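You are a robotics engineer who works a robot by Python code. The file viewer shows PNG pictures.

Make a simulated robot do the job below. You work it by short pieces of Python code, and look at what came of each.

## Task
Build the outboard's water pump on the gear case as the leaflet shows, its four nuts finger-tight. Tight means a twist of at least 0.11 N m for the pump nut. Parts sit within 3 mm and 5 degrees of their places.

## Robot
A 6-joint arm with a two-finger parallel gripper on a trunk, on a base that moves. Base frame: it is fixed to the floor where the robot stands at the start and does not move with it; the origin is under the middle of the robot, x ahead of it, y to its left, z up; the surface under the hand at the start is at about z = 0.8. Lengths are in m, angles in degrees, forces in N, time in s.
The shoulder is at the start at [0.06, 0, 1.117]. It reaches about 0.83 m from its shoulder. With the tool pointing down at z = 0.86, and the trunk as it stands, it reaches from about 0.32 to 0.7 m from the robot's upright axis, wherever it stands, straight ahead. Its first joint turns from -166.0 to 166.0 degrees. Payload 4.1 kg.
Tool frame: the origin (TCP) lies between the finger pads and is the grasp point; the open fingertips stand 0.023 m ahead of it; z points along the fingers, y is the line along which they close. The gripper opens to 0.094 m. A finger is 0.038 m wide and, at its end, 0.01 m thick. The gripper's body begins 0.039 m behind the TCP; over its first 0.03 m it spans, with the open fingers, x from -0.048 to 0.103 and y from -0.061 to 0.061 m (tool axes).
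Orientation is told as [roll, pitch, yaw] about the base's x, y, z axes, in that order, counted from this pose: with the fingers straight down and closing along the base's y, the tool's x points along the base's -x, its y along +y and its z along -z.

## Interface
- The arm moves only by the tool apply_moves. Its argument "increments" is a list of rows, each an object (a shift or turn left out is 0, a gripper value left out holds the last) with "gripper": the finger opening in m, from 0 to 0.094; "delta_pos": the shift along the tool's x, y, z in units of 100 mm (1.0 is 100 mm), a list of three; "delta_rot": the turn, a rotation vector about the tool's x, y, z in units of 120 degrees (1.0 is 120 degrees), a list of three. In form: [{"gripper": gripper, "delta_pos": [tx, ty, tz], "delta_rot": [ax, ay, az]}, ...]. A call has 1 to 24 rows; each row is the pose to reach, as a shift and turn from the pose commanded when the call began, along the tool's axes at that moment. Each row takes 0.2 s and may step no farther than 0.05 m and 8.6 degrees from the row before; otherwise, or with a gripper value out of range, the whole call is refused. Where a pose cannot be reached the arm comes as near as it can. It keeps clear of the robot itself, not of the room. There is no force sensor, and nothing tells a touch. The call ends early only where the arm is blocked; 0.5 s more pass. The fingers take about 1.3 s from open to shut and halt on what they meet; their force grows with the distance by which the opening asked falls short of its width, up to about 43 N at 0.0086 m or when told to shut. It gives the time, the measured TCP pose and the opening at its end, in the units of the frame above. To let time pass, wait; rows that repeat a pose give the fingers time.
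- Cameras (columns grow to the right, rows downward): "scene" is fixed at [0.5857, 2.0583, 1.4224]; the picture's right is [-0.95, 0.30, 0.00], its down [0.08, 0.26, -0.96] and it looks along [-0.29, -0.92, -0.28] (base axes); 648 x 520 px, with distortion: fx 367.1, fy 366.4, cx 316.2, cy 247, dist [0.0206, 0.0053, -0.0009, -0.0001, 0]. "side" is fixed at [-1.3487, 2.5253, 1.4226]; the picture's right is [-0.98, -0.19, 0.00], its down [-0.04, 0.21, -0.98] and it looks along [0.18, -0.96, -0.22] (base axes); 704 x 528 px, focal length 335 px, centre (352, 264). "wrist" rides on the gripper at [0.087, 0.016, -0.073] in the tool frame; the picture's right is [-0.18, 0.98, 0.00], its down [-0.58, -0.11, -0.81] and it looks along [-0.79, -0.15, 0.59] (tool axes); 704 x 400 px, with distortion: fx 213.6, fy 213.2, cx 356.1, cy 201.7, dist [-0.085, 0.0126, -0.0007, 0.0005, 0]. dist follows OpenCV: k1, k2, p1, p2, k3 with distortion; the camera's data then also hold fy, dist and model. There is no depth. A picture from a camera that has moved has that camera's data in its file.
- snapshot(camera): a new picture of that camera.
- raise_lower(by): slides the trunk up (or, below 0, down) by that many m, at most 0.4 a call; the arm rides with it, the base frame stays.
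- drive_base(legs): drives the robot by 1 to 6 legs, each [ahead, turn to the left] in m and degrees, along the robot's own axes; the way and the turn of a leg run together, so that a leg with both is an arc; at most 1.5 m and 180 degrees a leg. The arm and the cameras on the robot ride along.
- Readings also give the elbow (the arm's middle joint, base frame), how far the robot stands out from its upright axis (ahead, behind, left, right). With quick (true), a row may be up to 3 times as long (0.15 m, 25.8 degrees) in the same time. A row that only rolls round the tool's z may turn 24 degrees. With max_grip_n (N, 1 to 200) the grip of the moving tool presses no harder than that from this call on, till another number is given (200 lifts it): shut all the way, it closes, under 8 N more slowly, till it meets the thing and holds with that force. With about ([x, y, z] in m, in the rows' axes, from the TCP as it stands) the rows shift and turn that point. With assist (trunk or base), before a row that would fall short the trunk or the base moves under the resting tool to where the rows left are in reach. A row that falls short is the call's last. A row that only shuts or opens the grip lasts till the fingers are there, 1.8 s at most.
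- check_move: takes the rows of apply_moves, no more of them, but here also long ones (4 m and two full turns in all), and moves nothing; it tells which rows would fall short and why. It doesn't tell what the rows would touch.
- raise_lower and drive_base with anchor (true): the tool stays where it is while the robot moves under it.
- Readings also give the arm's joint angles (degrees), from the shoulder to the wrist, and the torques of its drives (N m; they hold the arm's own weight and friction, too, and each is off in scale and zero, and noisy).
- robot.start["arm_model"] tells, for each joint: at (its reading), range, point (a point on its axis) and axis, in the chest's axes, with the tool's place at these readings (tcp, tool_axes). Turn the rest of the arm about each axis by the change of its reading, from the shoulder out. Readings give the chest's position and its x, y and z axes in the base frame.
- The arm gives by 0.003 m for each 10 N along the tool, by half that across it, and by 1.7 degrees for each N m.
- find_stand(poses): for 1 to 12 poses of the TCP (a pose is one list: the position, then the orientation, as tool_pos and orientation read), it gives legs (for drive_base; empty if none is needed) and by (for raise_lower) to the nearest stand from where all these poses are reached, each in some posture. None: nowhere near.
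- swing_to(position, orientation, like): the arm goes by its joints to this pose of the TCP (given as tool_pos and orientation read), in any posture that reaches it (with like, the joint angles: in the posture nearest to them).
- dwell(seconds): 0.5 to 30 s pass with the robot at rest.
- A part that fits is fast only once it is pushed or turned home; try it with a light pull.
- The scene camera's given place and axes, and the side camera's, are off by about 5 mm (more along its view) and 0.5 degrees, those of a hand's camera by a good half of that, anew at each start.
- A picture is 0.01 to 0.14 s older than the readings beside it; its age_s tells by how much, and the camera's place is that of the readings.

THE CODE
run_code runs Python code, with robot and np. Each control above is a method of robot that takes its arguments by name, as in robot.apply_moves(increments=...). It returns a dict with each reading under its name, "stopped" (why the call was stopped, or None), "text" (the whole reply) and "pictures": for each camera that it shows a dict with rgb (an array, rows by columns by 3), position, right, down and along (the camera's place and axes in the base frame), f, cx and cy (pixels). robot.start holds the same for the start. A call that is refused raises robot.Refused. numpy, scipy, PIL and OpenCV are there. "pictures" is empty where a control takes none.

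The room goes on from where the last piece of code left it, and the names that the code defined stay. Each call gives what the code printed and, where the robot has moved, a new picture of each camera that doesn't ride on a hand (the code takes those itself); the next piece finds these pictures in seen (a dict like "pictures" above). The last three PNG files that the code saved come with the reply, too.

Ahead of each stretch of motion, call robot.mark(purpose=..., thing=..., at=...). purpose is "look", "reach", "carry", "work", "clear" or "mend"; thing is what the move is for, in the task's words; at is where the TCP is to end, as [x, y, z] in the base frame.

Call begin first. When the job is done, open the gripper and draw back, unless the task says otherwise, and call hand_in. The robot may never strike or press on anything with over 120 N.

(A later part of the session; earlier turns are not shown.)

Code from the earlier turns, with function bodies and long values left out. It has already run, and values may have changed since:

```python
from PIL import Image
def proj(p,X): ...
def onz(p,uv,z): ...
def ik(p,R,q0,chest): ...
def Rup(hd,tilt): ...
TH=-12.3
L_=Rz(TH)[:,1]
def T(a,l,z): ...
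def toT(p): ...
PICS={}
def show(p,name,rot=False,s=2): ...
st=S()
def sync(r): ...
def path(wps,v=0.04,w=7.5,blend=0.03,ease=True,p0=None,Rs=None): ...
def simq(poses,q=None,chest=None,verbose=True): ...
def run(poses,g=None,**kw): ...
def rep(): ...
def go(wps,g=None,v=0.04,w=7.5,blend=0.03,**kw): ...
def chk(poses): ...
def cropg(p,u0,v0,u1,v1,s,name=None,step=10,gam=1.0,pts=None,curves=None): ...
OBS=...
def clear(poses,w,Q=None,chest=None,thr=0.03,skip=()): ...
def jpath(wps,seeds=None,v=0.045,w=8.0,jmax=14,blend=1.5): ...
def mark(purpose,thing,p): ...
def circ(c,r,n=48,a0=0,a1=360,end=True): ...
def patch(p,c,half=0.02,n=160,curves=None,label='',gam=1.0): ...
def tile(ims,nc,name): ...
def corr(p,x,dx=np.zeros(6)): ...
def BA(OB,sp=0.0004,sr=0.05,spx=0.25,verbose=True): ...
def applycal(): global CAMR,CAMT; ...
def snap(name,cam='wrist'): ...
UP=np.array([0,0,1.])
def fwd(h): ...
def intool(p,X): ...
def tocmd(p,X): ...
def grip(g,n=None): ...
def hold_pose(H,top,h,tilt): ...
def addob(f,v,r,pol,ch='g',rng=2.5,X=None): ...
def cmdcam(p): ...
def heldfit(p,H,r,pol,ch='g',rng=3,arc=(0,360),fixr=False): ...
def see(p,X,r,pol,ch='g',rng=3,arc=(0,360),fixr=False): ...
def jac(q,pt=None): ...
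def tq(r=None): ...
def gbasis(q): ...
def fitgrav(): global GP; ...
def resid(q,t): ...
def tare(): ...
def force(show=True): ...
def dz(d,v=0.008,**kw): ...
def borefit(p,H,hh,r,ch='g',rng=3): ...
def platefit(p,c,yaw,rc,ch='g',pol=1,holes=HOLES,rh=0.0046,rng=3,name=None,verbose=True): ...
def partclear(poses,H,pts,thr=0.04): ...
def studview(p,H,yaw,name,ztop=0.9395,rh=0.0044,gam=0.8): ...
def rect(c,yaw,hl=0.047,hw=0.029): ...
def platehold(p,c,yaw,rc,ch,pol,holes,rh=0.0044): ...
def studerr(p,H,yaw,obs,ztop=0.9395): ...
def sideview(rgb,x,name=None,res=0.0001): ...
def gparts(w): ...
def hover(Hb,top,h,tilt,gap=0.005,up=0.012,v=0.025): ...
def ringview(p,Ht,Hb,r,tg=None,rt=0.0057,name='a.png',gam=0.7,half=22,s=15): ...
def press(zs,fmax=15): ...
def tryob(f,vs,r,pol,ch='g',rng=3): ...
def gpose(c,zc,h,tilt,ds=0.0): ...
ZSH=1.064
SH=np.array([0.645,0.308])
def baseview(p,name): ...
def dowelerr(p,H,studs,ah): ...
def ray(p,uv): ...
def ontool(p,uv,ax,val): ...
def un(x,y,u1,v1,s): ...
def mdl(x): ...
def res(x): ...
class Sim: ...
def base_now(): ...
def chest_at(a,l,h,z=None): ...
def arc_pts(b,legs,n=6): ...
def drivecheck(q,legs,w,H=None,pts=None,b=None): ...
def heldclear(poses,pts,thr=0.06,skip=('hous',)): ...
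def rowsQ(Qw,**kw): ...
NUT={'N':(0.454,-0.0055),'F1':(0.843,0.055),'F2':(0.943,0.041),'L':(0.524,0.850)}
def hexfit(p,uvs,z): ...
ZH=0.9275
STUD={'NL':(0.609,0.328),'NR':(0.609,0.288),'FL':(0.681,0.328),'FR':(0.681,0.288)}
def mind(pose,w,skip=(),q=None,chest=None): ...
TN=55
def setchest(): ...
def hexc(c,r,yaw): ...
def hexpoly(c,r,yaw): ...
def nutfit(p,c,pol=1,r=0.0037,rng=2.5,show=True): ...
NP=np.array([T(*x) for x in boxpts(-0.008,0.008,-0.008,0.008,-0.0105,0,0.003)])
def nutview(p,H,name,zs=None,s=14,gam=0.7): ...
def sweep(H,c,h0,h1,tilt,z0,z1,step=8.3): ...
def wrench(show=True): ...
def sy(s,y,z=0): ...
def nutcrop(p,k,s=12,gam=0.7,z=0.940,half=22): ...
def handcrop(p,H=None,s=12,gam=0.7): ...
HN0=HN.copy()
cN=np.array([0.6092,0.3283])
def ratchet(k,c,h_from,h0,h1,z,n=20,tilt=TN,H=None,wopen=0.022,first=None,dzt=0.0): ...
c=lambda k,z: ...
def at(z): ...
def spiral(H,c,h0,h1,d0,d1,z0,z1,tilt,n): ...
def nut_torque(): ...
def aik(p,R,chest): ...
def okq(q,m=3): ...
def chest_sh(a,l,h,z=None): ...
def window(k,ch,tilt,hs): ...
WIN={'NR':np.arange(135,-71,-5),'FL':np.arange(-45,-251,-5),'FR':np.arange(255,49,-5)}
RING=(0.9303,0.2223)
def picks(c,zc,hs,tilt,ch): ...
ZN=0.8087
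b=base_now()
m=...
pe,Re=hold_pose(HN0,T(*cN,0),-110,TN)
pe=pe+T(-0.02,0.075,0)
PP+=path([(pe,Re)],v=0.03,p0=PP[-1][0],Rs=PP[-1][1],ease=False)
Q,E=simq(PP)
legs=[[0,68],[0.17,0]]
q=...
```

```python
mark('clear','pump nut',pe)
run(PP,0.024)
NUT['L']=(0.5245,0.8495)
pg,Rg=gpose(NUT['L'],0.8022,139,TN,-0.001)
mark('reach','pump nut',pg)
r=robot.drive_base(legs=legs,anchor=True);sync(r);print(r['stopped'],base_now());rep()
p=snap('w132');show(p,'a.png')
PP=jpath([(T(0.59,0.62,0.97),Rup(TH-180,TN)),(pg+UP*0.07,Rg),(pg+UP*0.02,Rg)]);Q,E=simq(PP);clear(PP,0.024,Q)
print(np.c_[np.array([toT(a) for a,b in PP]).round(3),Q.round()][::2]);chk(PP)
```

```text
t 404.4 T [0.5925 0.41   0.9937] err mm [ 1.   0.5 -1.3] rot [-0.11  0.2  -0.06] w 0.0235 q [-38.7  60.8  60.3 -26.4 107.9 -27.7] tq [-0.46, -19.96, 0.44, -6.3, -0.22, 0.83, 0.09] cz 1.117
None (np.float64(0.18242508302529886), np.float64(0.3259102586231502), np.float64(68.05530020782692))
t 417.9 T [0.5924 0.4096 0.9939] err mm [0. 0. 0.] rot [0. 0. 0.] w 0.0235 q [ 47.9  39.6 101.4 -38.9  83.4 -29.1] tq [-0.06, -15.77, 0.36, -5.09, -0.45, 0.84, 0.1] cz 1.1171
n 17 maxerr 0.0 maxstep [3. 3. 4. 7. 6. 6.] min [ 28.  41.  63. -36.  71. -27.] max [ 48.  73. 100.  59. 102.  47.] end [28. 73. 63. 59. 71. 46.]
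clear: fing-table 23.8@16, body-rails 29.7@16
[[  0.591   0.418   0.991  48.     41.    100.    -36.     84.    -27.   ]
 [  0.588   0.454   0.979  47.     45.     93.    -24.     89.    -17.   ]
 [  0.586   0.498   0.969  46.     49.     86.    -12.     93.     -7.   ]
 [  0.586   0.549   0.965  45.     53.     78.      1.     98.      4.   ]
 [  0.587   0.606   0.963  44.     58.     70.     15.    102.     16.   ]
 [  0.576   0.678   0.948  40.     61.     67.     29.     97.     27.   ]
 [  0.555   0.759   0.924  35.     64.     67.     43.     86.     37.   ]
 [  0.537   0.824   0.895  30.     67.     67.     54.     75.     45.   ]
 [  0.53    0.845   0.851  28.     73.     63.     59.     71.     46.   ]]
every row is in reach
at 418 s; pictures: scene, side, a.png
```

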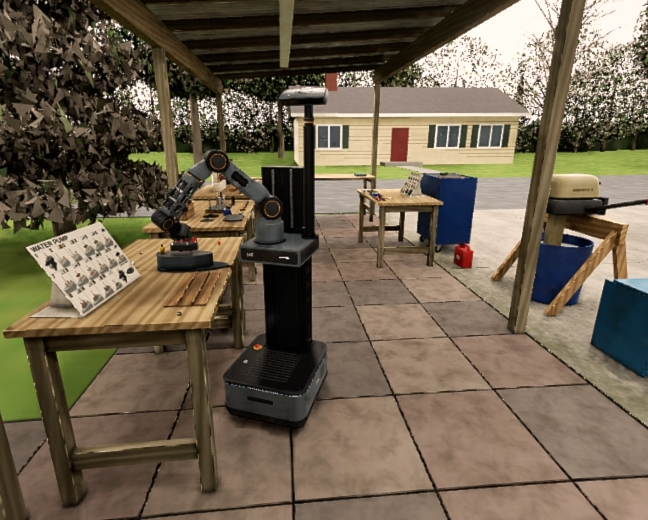

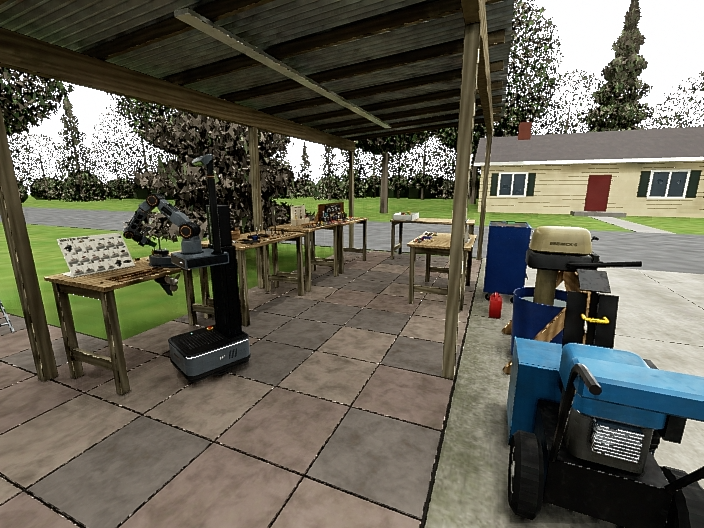

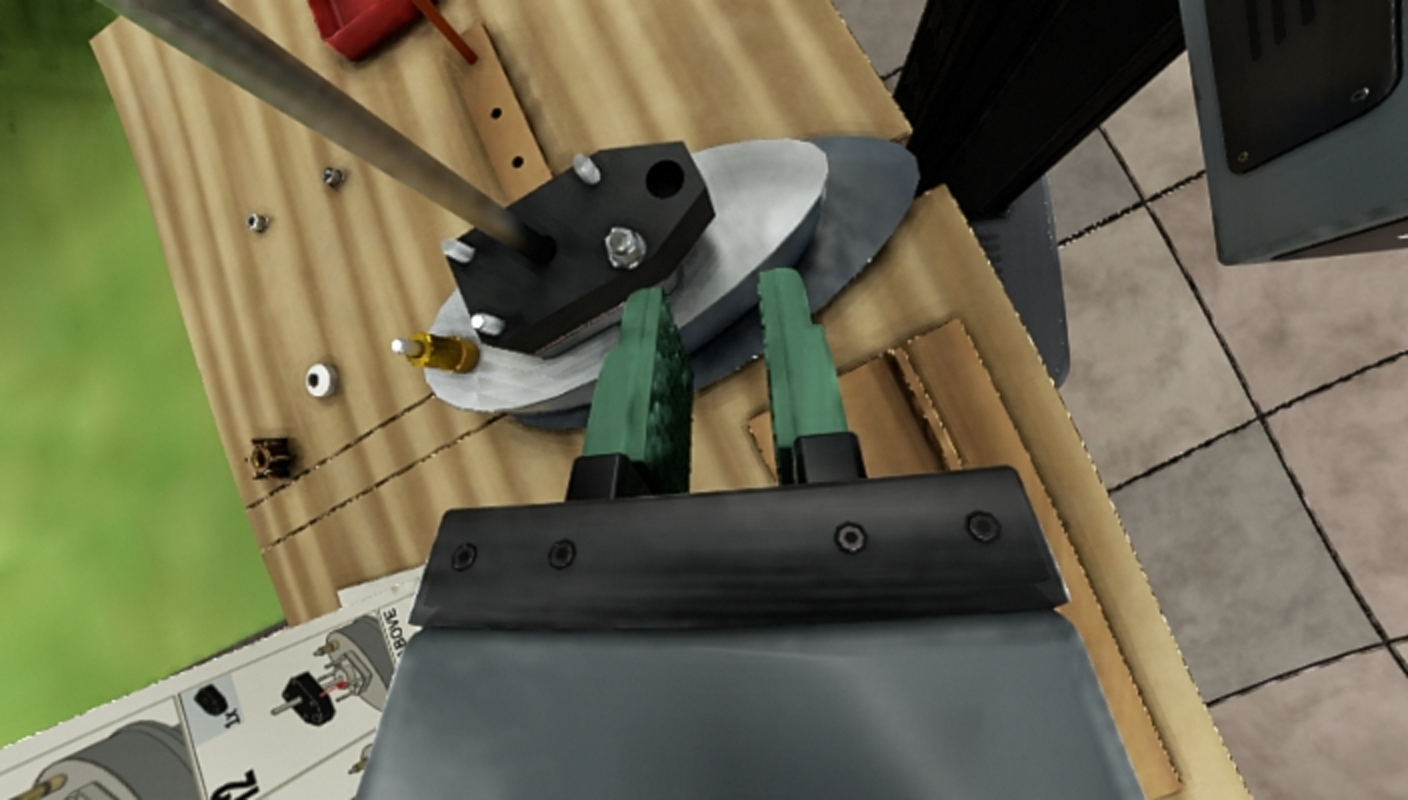

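```python
run(PP);p=snap('w133');show(p,'a.png')
c,y,r_=nutfit(p,T(*NUT['L'],ZN));u,v=np.round(proj(p,c)).astype(int)
cropg(p,u-22,v-22,u+22,v+22,15,'b.png',step=0,curves=[hexpoly(c,0.0075,y)])
```

```text
t 421.6 T [0.529  0.8449 0.8499] err mm [-0.8 -0.1 -1.1] rot [-0.02  0.2   0.15] w 0.0235 q [28.1 73.6 62.6 58.8 71.2 46.3] tq [-0.39, -20.98, 0.48, -6.1, 0.87, 0.61, 0.05] cz 1.1171
nut [0.5259 0.8498 0.8087] r 3.51 yaw -10.0 amp 0.18 72
at 422 s; pictures: scene, side, a.png, b.png
```

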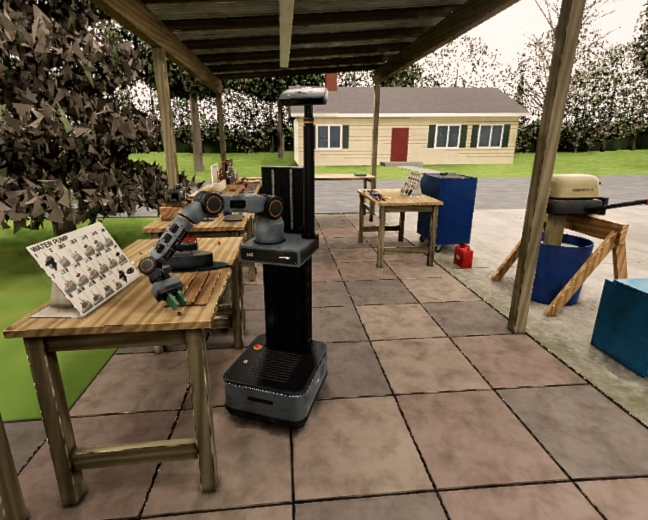

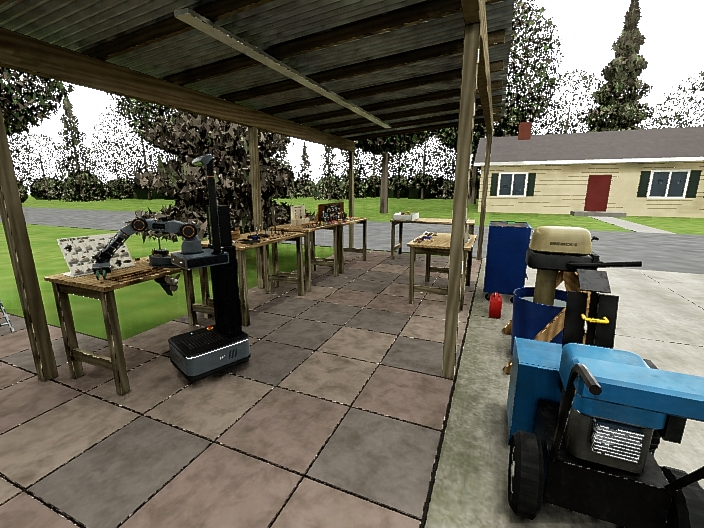

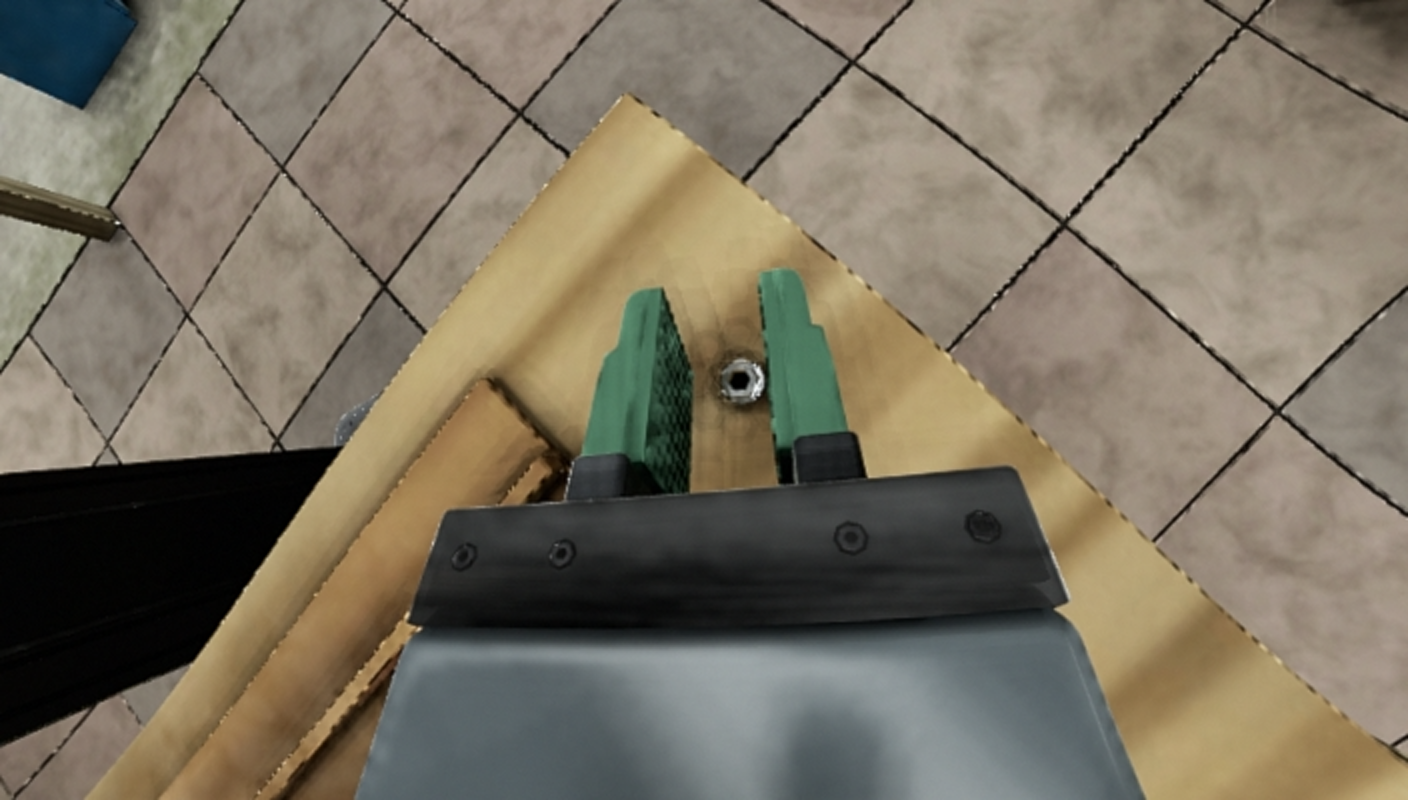

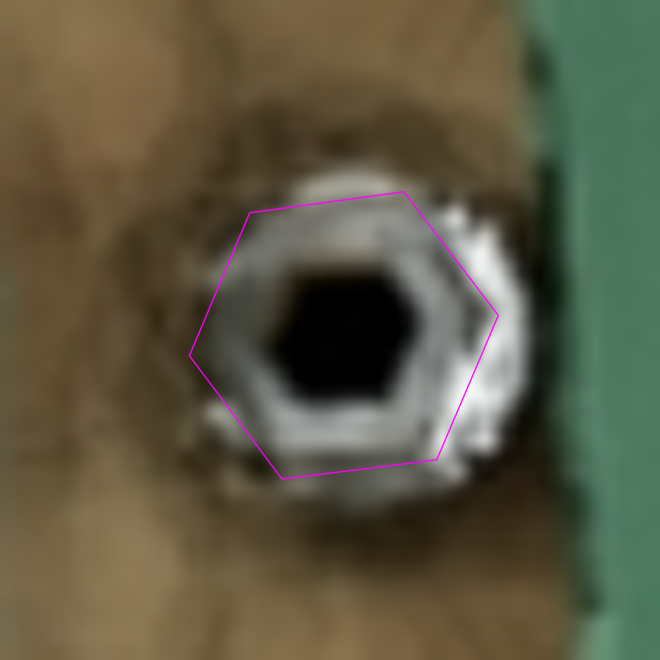

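```python
def picknut(p,c,y,hpref,name):
    cc=toT(tocmd(p,c));h=hpref+((y+30-hpref+30)%60-30)
    pg,Rg=gpose(cc[:2],0.8024,h,TN,-0.001)
    go([(pg,Rg)],v=0.01);grip(0.0,15);p=snap(name);c,y,r_=nutfit(p,c);H=intool(p,c);print(h,H*1000)
    Image.fromarray(handcrop(p,H)).save('b.png');return H
HN=picknut(p,c,y-2,139,'w134')
HS0=133
p2,R2=hold_pose(HN,T(*STUD['NR'],0.9405+0.0097+0.004),HS0,TN)
off=T(-0.012,-0.016,0)
PP=path([(st.p+UP*0.04,st.R),(T(0.56,0.55,1.11),R2),(T(*toT(p2+off)[:2],1.125)+L_*0.06,R2),(T(*toT(p2+off)[:2],1.105),R2),(p2+off*0.7+UP*0.04,R2),(p2+UP*0.01,R2)],v=0.042,blend=0.02)+[(p2,R2)]
Q,E=simq(PP);clear(PP,0.013,Q);partclear(PP[2:],HN,NP);print(len(PP))
```

```text
t 422.4 T [0.5303 0.8437 0.8319] err mm [-1.2 -0.9  0.7] rot [ 0.03 -0.05 -0.07] w 0.0235 q [28.3 76.3 61.1 59.6 70.  45.5] tq [-0.8, -20.61, 0.39, -5.91, 0.85, 0.62, 0.03] cz 1.1171
t 424.0 T [0.5302 0.8438 0.8318] err mm [-1.3 -0.8  0.6] rot [ 0.03 -0.05 -0.07] w 0.0125 q [28.3 76.3 61.1 59.6 70.  45.5] tq [-0.53, -20.27, 0.5, -6.09, 0.77, 0.66, 0.08] cz 1.1171
nut [0.5249 0.8511 0.8087] r 3.25 yaw -1.7 amp 0.37 36
137.98366093834053 [-11.2732   1.5825  20.9617]
n 22 maxerr 0.0 maxstep [5. 7. 8. 3. 5. 3.] min [28. 26. 63. 19. 70. 19.] max [ 92.  73. 101.  59. 113.  46.] end [ 91.  54.  77.  20. 101.  19.]
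clear: fing-NR 7.3@21, body-shaft 14.1@20, fing-shaft 15.4@21, cam-shaft 19.5@21, fing-H 19.8@21, fing-Hn 22.8@21, fing-table 24.9@0, fing-NL 26.2@21
part: {'shaft': (np.float64(24.5), 18), 'NR': (np.float64(3.7), 19), 'NL': (np.float64(24.0), 19), 'H': (np.float64(16.2), 19), 'Hn': (np.float64(16.2), 19)}
22
at 424 s; pictures: scene, side, b.png
```

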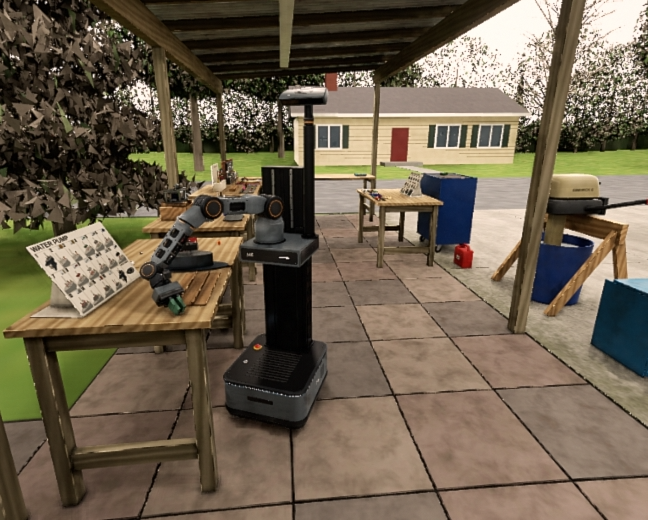

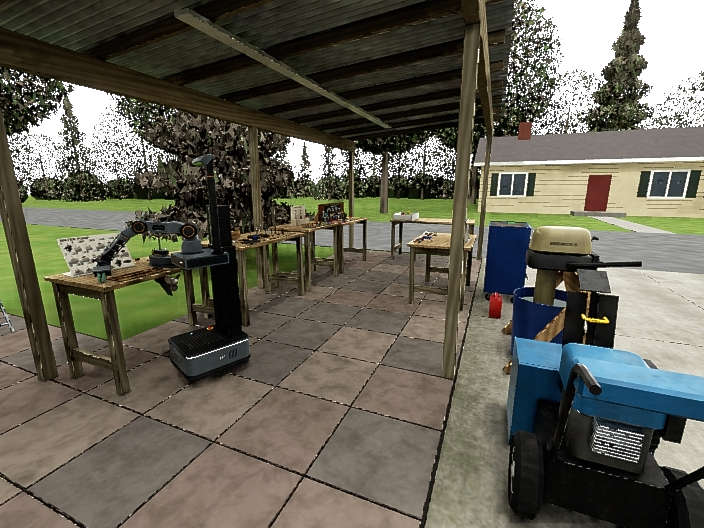

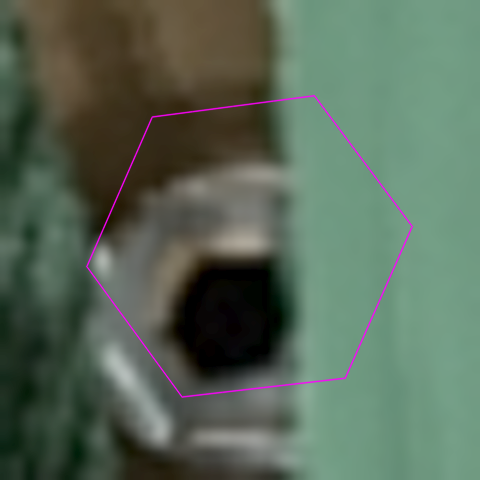

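```python
import inspect
print(HN,HN0,TN)
print(toT(st.p), st.q, st.w)
```

```text
[-0.0113  0.0016  0.021 ] [-0.0144  0.      0.0181] 55
[0.5315 0.8447 0.8312] [28.3 76.3 61.1 59.6 70.  45.5] 0.0125
at 424 s; pictures: none, as the robot has not moved
```

```python
p=PICS['w134']
c,y,r_=nutfit(p,p['mp']+p['mR']@HN0)
H=intool(p,c);print(H*1000)
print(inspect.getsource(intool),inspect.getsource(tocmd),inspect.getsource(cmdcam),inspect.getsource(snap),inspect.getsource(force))
q=cmdcam(p);hc=p['cp']+p['cR']@HN0;print(proj(q,hc),proj(p,c))
Image.fromarray(np.hstack([handcrop(p,HN0),handcrop(p,H)])).save('b.png')
Image.fromarray(p['rgb']).save('a.png')
```

```text
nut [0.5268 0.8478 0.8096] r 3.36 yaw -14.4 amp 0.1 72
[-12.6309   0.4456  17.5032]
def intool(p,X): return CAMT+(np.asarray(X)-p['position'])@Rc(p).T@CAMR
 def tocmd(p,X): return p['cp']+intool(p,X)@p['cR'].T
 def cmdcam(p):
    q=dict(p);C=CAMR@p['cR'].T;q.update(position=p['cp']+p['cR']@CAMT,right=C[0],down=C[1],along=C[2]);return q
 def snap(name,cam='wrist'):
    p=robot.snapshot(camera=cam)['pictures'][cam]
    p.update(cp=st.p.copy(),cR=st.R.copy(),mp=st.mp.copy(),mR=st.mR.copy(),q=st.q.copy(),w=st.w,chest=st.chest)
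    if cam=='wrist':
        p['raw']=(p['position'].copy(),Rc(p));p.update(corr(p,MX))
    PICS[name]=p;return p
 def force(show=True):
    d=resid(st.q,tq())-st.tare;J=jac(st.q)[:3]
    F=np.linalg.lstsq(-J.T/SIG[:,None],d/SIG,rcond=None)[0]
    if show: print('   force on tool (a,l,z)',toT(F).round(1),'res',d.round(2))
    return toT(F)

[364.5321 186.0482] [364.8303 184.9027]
at 424 s; pictures: b.png, a.png
```

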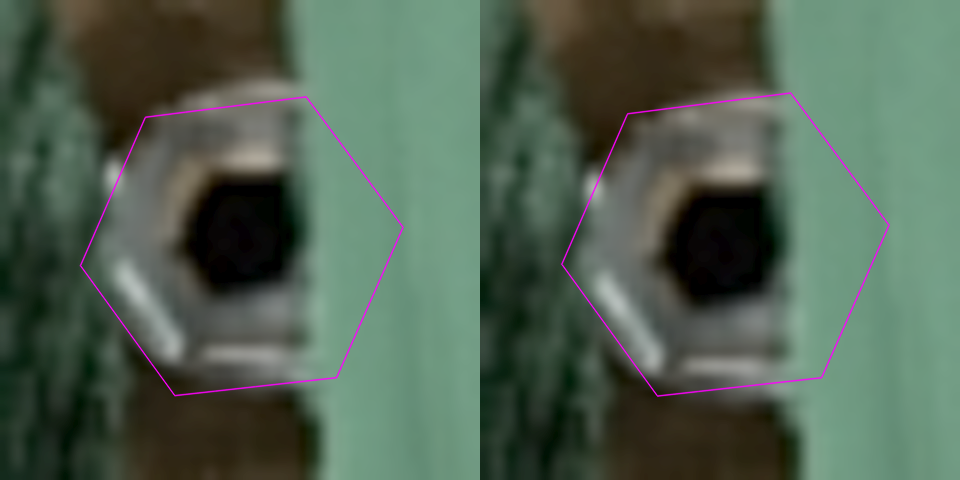

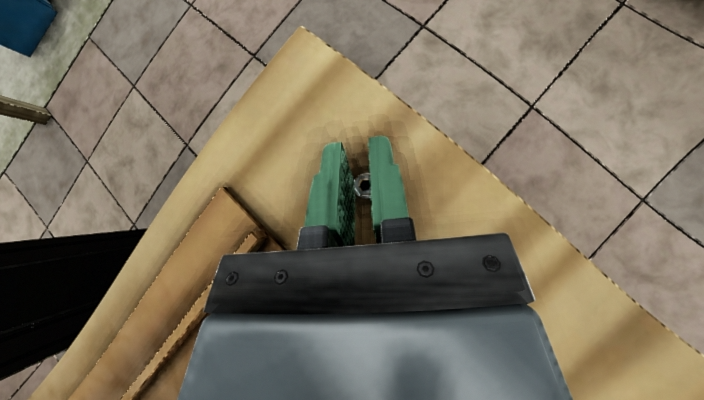

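```python
c2=onz(p,proj(p,c),ZN);c2,y,r_=nutfit(p,c2);H=intool(p,c2);print(H*1000, toT(p['mp']),toT(p['cp']))
HN=H.copy();HN[1]=0
p2,R2=hold_pose(HN,T(*STUD['NR'],0.9405+0.0097+0.004),133,TN); off=T(-0.012,-0.016,0)
PP=path([(st.p+UP*0.04,st.R),(T(0.56,0.55,1.11),R2),(T(*toT(p2+off)[:2],1.125)+L_*0.06,R2),(T(*toT(p2+off)[:2],1.105),R2),(p2+off*0.7+UP*0.04,R2),(p2+UP*0.01,R2)],v=0.042,blend=0.02)+[(p2,R2)]
Q,E=simq(PP);print(len(PP),toT(p2))
print(clear(PP,0.0125,Q))
print(list(OBS.keys()))
```

```text
nut [0.5267 0.8478 0.8087] r 3.38 yaw -14.7 amp 0.1 72
[-13.2961   0.361   18.0744] [0.5302 0.8438 0.8318] [0.5315 0.8447 0.8312]
n 22 maxerr 0.0 maxstep [5. 7. 8. 3. 5. 3.] min [28. 26. 63. 20. 70. 19.] max [ 92.  73. 101.  59. 113.  46.] end [ 90.  54.  78.  20. 100.  19.]
22 [0.6139 0.2827 0.9755]
clear: fing-NR 7.3@21, body-shaft 10.6@21, fing-shaft 14.0@20, cam-shaft 19.1@21, fing-H 19.8@21, fing-Hn 21.1@21, fing-NL 23.0@21, fing-table 24.8@0
None
['shaft', 'rod', 'tube', 'NR', 'NL', 'FR', 'FL', 'case', 'table', 'leaf', 'org', 'bin', 'cav', 'H', 'Hn', 'rails', 'board']
at 424 s; pictures: none, as the robot has not moved
```

```python
mark('carry','pump nut',p2)
run(PP)
st.tare=np.zeros(6);force()
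p=snap('w135');q,hc,sp=nutview(p,HN,'a.png')
Image.fromarray(p['rgb']).save('b.png')
print(toT(hc),toT(sp))
```

```text
t 428.9 T [0.611  0.2826 0.9767] err mm [-2.9 -0.2  1.2] rot [0.12 0.   0.02] w 0.0125 q [ 90.4  53.7  77.9  20.4 100.2  18.5] tq [-0.37, -18.04, 0.37, -6.14, 0.43, 0.89, 0.06] cz 1.1171
   force on tool (a,l,z) [-0.6  0.6  0. ] res [ 0.24  0.17 -0.31 -0.02 -0.08 -0.02]
[0.609  0.288  0.9542] [0.609  0.288  0.9378]
at 429 s; pictures: scene, side, a.png, b.png
```

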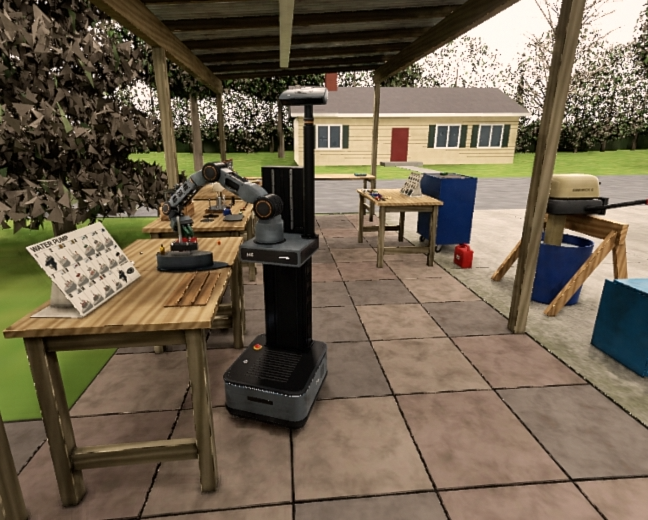

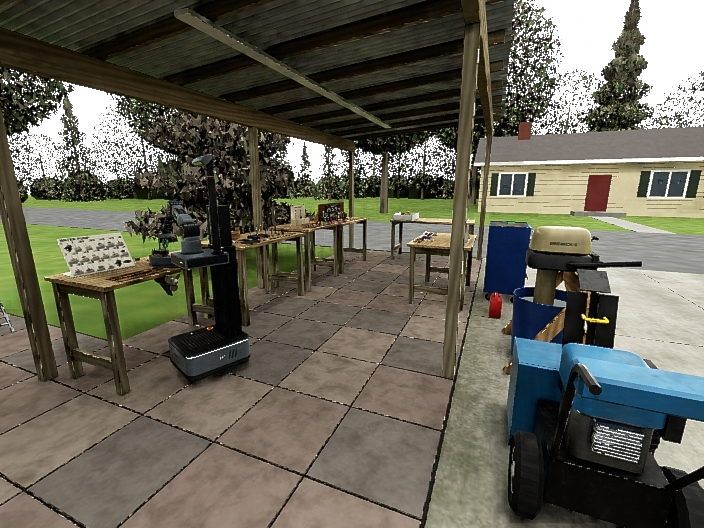

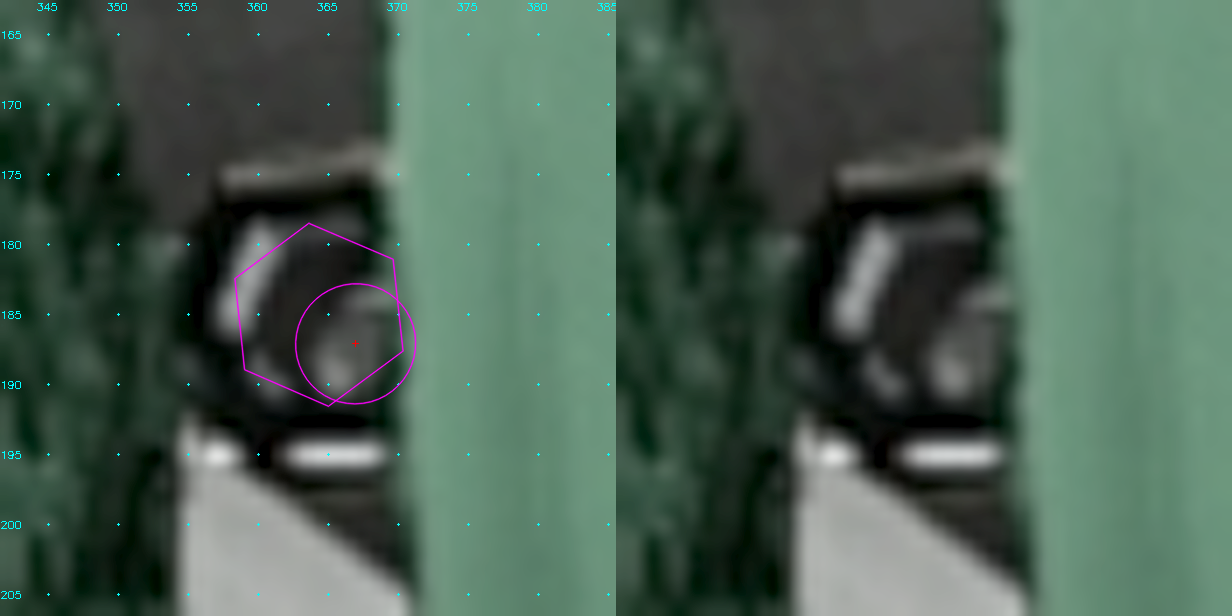

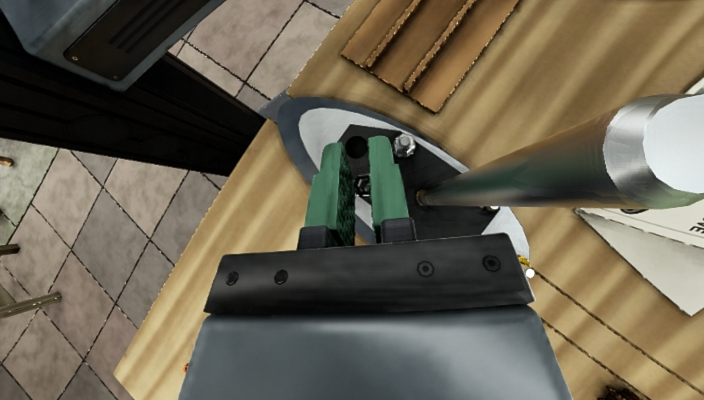

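```python
p=PICS['w135'];q=cmdcam(p)
def crv(): return [circ(T(0.5815,0.3085,0.9275),0.0088)[0],circ(T(*SH,0.9275),0.006)[0],circ(T(*SH,ZSH),0.006)[0],circ(T(*STUD['NL'],0.9405),0.003)[0],circ(T(*STUD['FL'],0.9405),0.003)[0],circ(T(*STUD['NR'],0.9405),0.003)[0]]
a=cropg(q,335,120,505,220,7,step=10,gam=0.6,curves=crv())
b=cropg(p,335,120,505,220,7,step=10,gam=0.6,curves=crv())
Image.fromarray(np.vstack([a,b])).save('a.png')
uv=np.array([368.2,187.3])
X=onz(q,uv,sp[2]);print(toT(X)-toT(sp))
print([k for k in PICS.keys()][-45:])
```

```text
[0.0008 0.0004 0.    ]
['w115', 'w116', 'w117', 'w118', 'w119', 'w120', 'w121', 'w122', 'w123', 'w124', 'w125', 'w126', 'w127', 'w128', 'w129', 'n134', 'n135', 'n136', 'n137', 'n138', 'n139', 'n140', 'n141', 'n142', 'n143', 'n144', 'n145', 'n146', 'n147', 'n148', 'w130', 'n150', 'n151', 'w131', 'n153', 'n154', 'n155', 'n156', 'n157', 'n158', 'n159', 'w132', 'w133', 'w134', 'w135']
at 429 s; pictures: a.png
```

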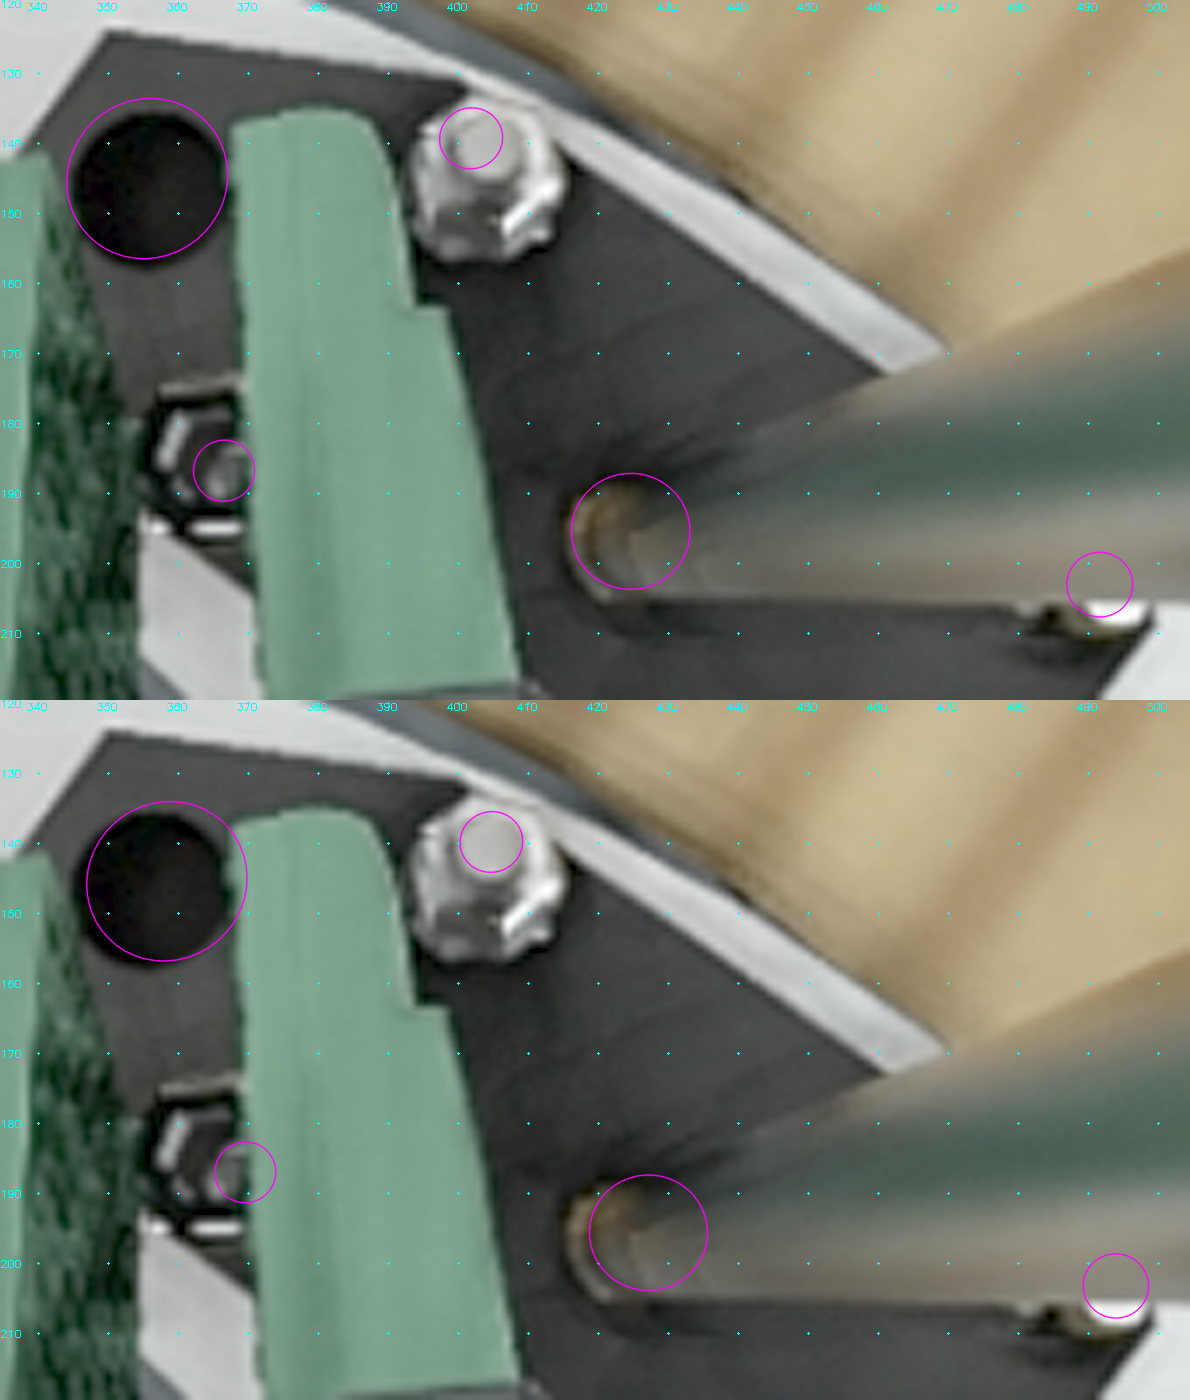

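```python
tg=st.p+T(0.0012,0.0005,-0.0035)
mark('carry','pump nut',tg+UP*-0.011)
run([(tg,st.R)]);force()
p=snap('w136');q,hc,sp=nutview(p,HN,'a.png');print(toT(hc),toT(sp))
def crv(): return [circ(T(*STUD['NL'],0.9405),0.003)[0],circ(T(*STUD['FL'],0.9405),0.003)[0],circ(T(*STUD['NR'],0.9405),0.003)[0]]
Image.fromarray(cropg(q,335,120,505,220,7,step=10,gam=0.6,curves=crv())).save('b.png')
```

```text
t 429.4 T [0.6137 0.2834 0.9721] err mm [-1.4  0.2  0.1] rot [0.12 0.   0.02] w 0.0125 q [ 90.2  54.2  77.4  20.5 100.1  18.6] tq [-0.71, -17.88, 0.33, -6.2, 0.48, 1.02, 0.12] cz 1.1176
   force on tool (a,l,z) [-0.2 -0.  -0.4] res [-0.1   0.4  -0.37  0.03  0.05  0.04]
[0.6102 0.2885 0.9507] [0.6102 0.2885 0.9389]
at 429 s; pictures: scene, side, a.png, b.png
```

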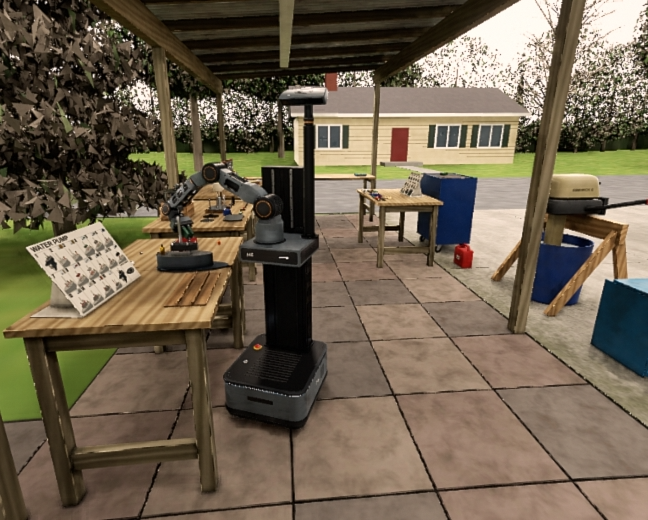

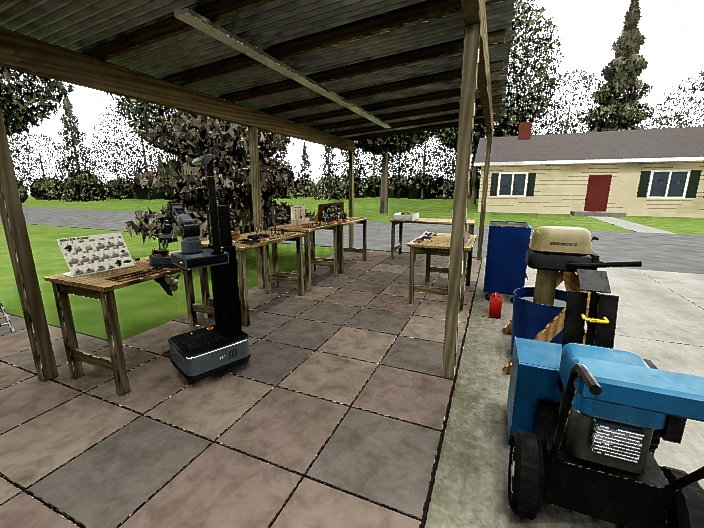

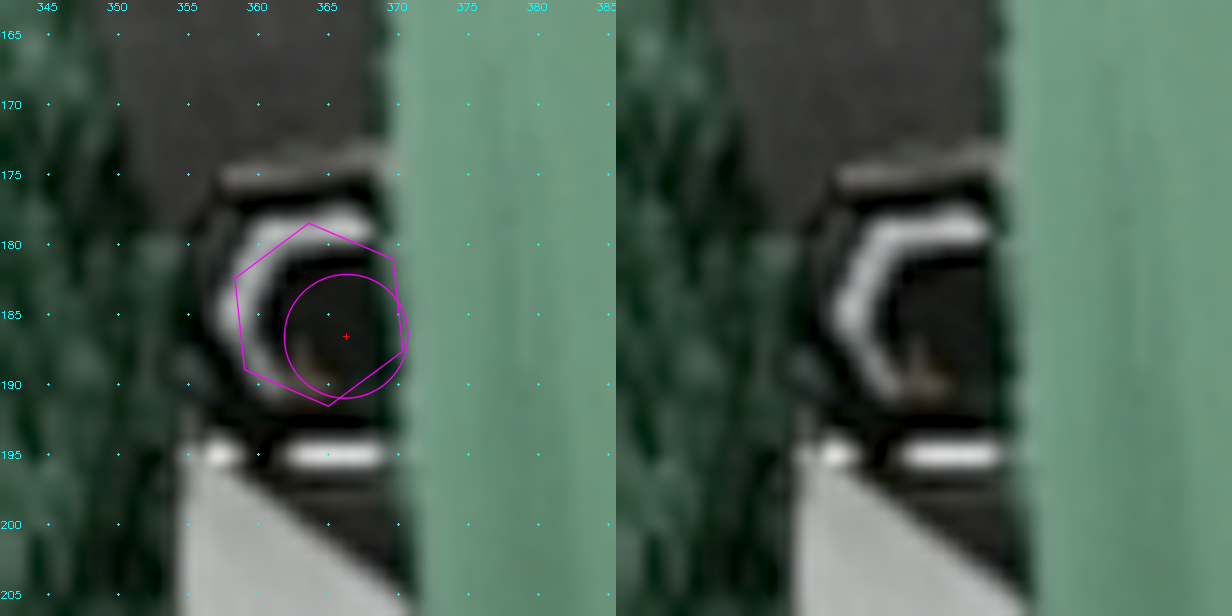

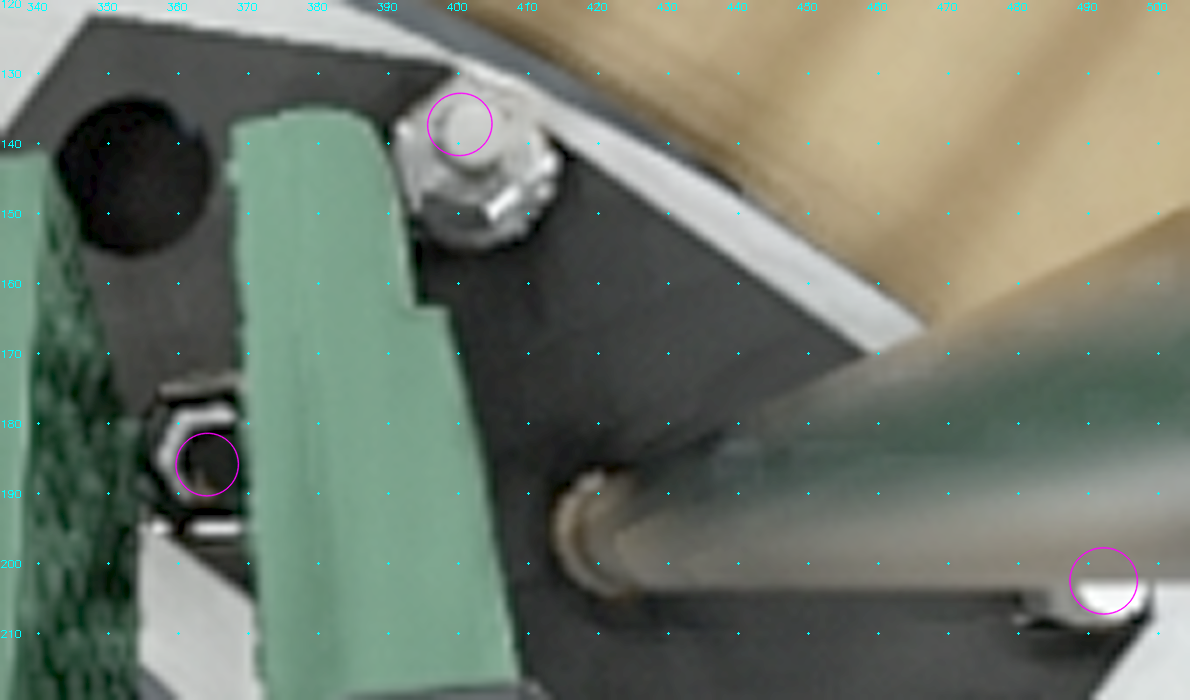

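```python
p0=st.p.copy()
def at(z): 
    x=p0.copy();x[2]=z;return (x,st.R)
run([at(0.9700),at(0.9680)]);F=force()
if F[2]<4:
    run([at(0.9655),at(0.963),at(0.9610)]);F=force()
p=snap('w137');q,hc,sp=nutview(p,HN,'a.png');print(toT(hc),toT(sp))
```

```text
t 430.3 T [0.6141 0.283  0.9683] err mm [-1.  -0.2  0.3] rot [ 0.12  0.   -0.08] w 0.0125 q [90.2 54.8 77.1 20.5 99.7 18.5] tq [-0.35, -17.87, 0.41, -5.84, 0.48, 0.89, 0.06] cz 1.1176
   force on tool (a,l,z) [-0.3  0.2  0.3] res [ 0.26  0.47 -0.03  0.03 -0.08 -0.02]
t 431.3 T [0.6149 0.2827 0.9625] err mm [-0.2 -0.6  1.5] rot [ 0.12  0.   -0.08] w 0.0125 q [90.2 55.5 76.9 20.5 99.3 18.3] tq [-1.73, -16.88, 0.43, -4.78, 0.66, 0.19, 0.07] cz 1.1177
   force on tool (a,l,z) [-1.1 -2.5  5.2] res [-1.12  1.51  0.99  0.22 -0.78 -0.01]
[0.6102 0.2885 0.9397] [0.6102 0.2885 0.9375]
at 431 s; pictures: scene, side, a.png
```

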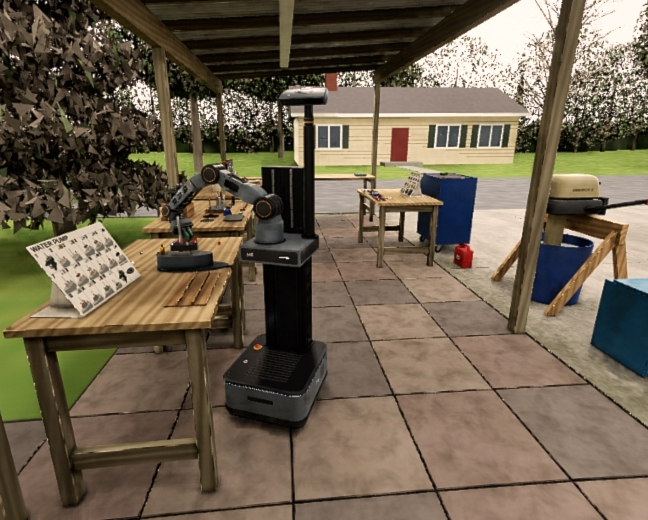

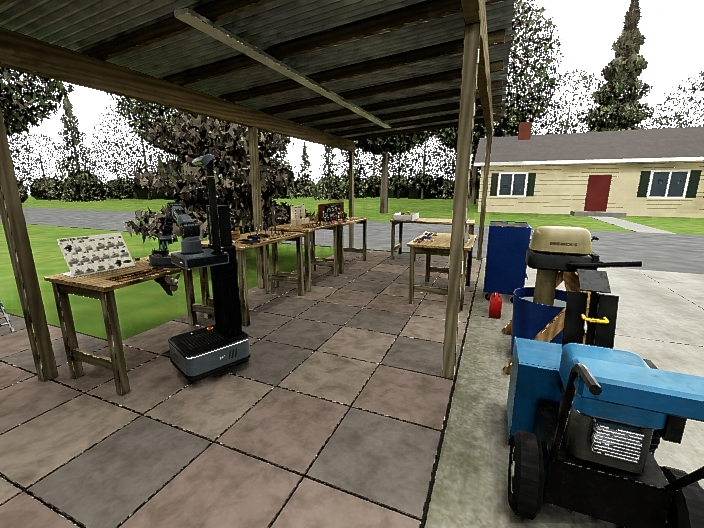

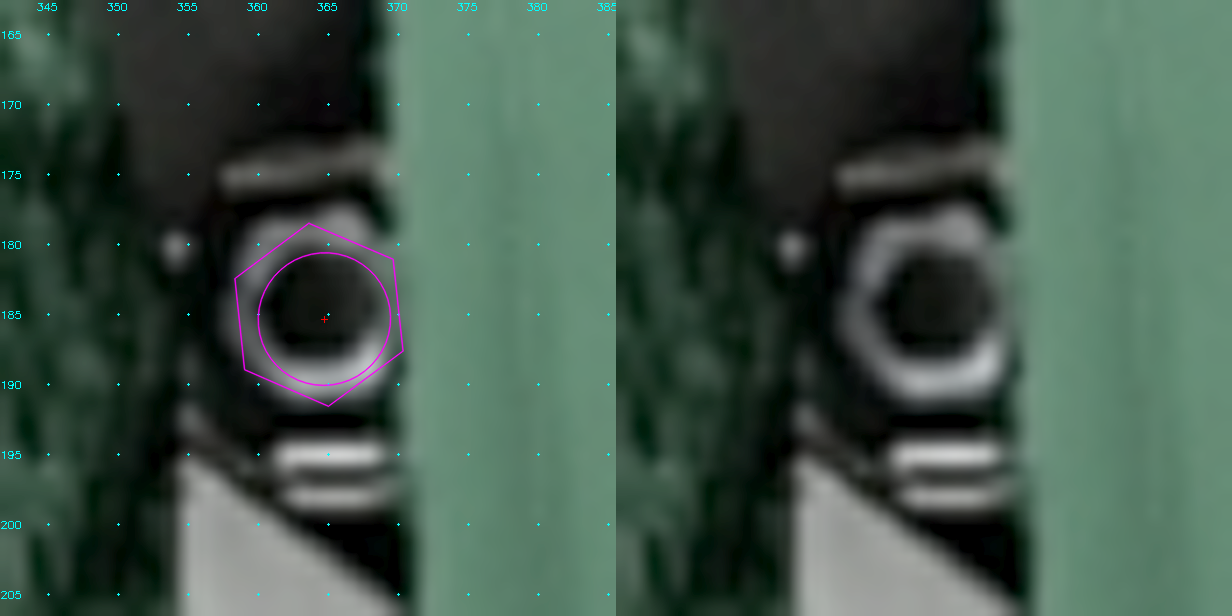

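```python
cN=(0.6098,0.2883)
print(OBS['NL'],OBS['NR'])
for h0,h1,w in [(133,3,0.0125),(3,133,0.022)]:
    S=sweep(HN,cN,h0,h1,TN,0.9586,0.9586)
    Q,E=simq(S) if h0>h1 else simq(S,q=Q[-1])
    clear(S,w,Q,skip=('NR',))
print(toT(sweep(HN,cN,133,3,TN,0.961,0.961)[0][0]),toT(st.p))
```

```text
('c', 0.609, 0.328, 0.0083, 0.94) ('c', 0.609, 0.288, 0.0083, 0.94)
n 17 maxerr 0.0 maxstep [ 3.  2.  5. 14.  5.  4.] min [90. 26. 78. 23. 44.  7.] max [102.  55. 142. 150.  97.  32.] end [ 90.  26. 142. 150.  44.   7.]
clear: fing-H 2.9@0, fing-Hn 2.9@6, cam-shaft 4.2@1, fing-shaft 6.9@8, fing-NL 12.7@12, body-shaft 13.7@0, body-FR 22.9@0
n 17 maxerr 0.0 maxstep [ 3.  2.  5. 14.  5.  4.] min [90. 27. 76. 21. 44.  9.] max [102.  56. 141. 143.  99.  32.] end [90. 56. 76. 21. 99. 18.]
clear: fing-H 2.9@0, fing-Hn 2.9@3, fing-shaft 3.7@8, cam-shaft 4.0@16, fing-NL 8.5@2, body-shaft 10.9@16, body-FR 22.9@15, fing-FR 25.4@16
[0.6143 0.2827 0.961 ] [0.6151 0.2832 0.961 ]
at 431 s; pictures: none, as the robot has not moved
```

```python
cN=(0.6098,0.2883)
S=sweep(HN,cN,133,3,TN,0.961,0.9605)
mark('work','pump nut',S[-1][0])
run(S);force();p=snap('n%d'%len(PICS));crops=[handcrop(p,HN,s=8)]
tot=130
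pa,p=ratchet(1,cN,3,123,3,0.9605,H=HN);tot+=120
crops+=[handcrop(pa,HN,s=8),handcrop(p,HN,s=8)]
Image.fromarray(np.hstack(crops)).save('a.png')
Image.fromarray(p['rgb']).save('b.png')
```

```text
t 435.1 T [0.5999 0.2874 0.9608] err mm [-2.7 -0.5  0.3] rot [ 0.06 -0.01 -0.02] w 0.0125 q [ 90.5  25.3 142.3 149.4  44.    7.8] tq [0.5, -8.58, 0.41, -2.38, 0.46, -0.13, 0.09] cz 1.1176
   force on tool (a,l,z) [1.  2.7 6.4] res [ 1.11  2.03  1.42  0.23 -1.14  0.01]
t 441.1 T [0.6118 0.2812 0.9611] err mm [-1.9 -1.1  0.1] rot [-0. -0. -0.] w 0.0125 q [92.7 53.5 81.1 26.2 95.1 22.5] tq [0.0, -17.93, 0.37, -4.66, 0.18, 1.08, 0.05] cz 1.1176
   force on tool (a,l,z) [2.3 0.6 0.5] res [ 0.61  0.07  0.99 -0.34  0.14 -0.03]
t 444.7 T [0.6017 0.2884 0.9607] err mm [-1.   0.5  0.2] rot [-0.03 -0.2  -0.4 ] w 0.0122 q [ 90.2  25.5 142.4 150.6  44.4   7.2] tq [-0.47, -9.18, 0.49, -2.34, 0.03, 0.3, 0.2] cz 1.1176
   force on tool (a,l,z) [ 1.7 -0.5  3.7] res [ 0.14  1.45  1.44 -0.2  -0.72  0.12]
   w 0.0125 -> 0.0122 J7 0.12
at 445 s; pictures: scene, side, a.png, b.png
```

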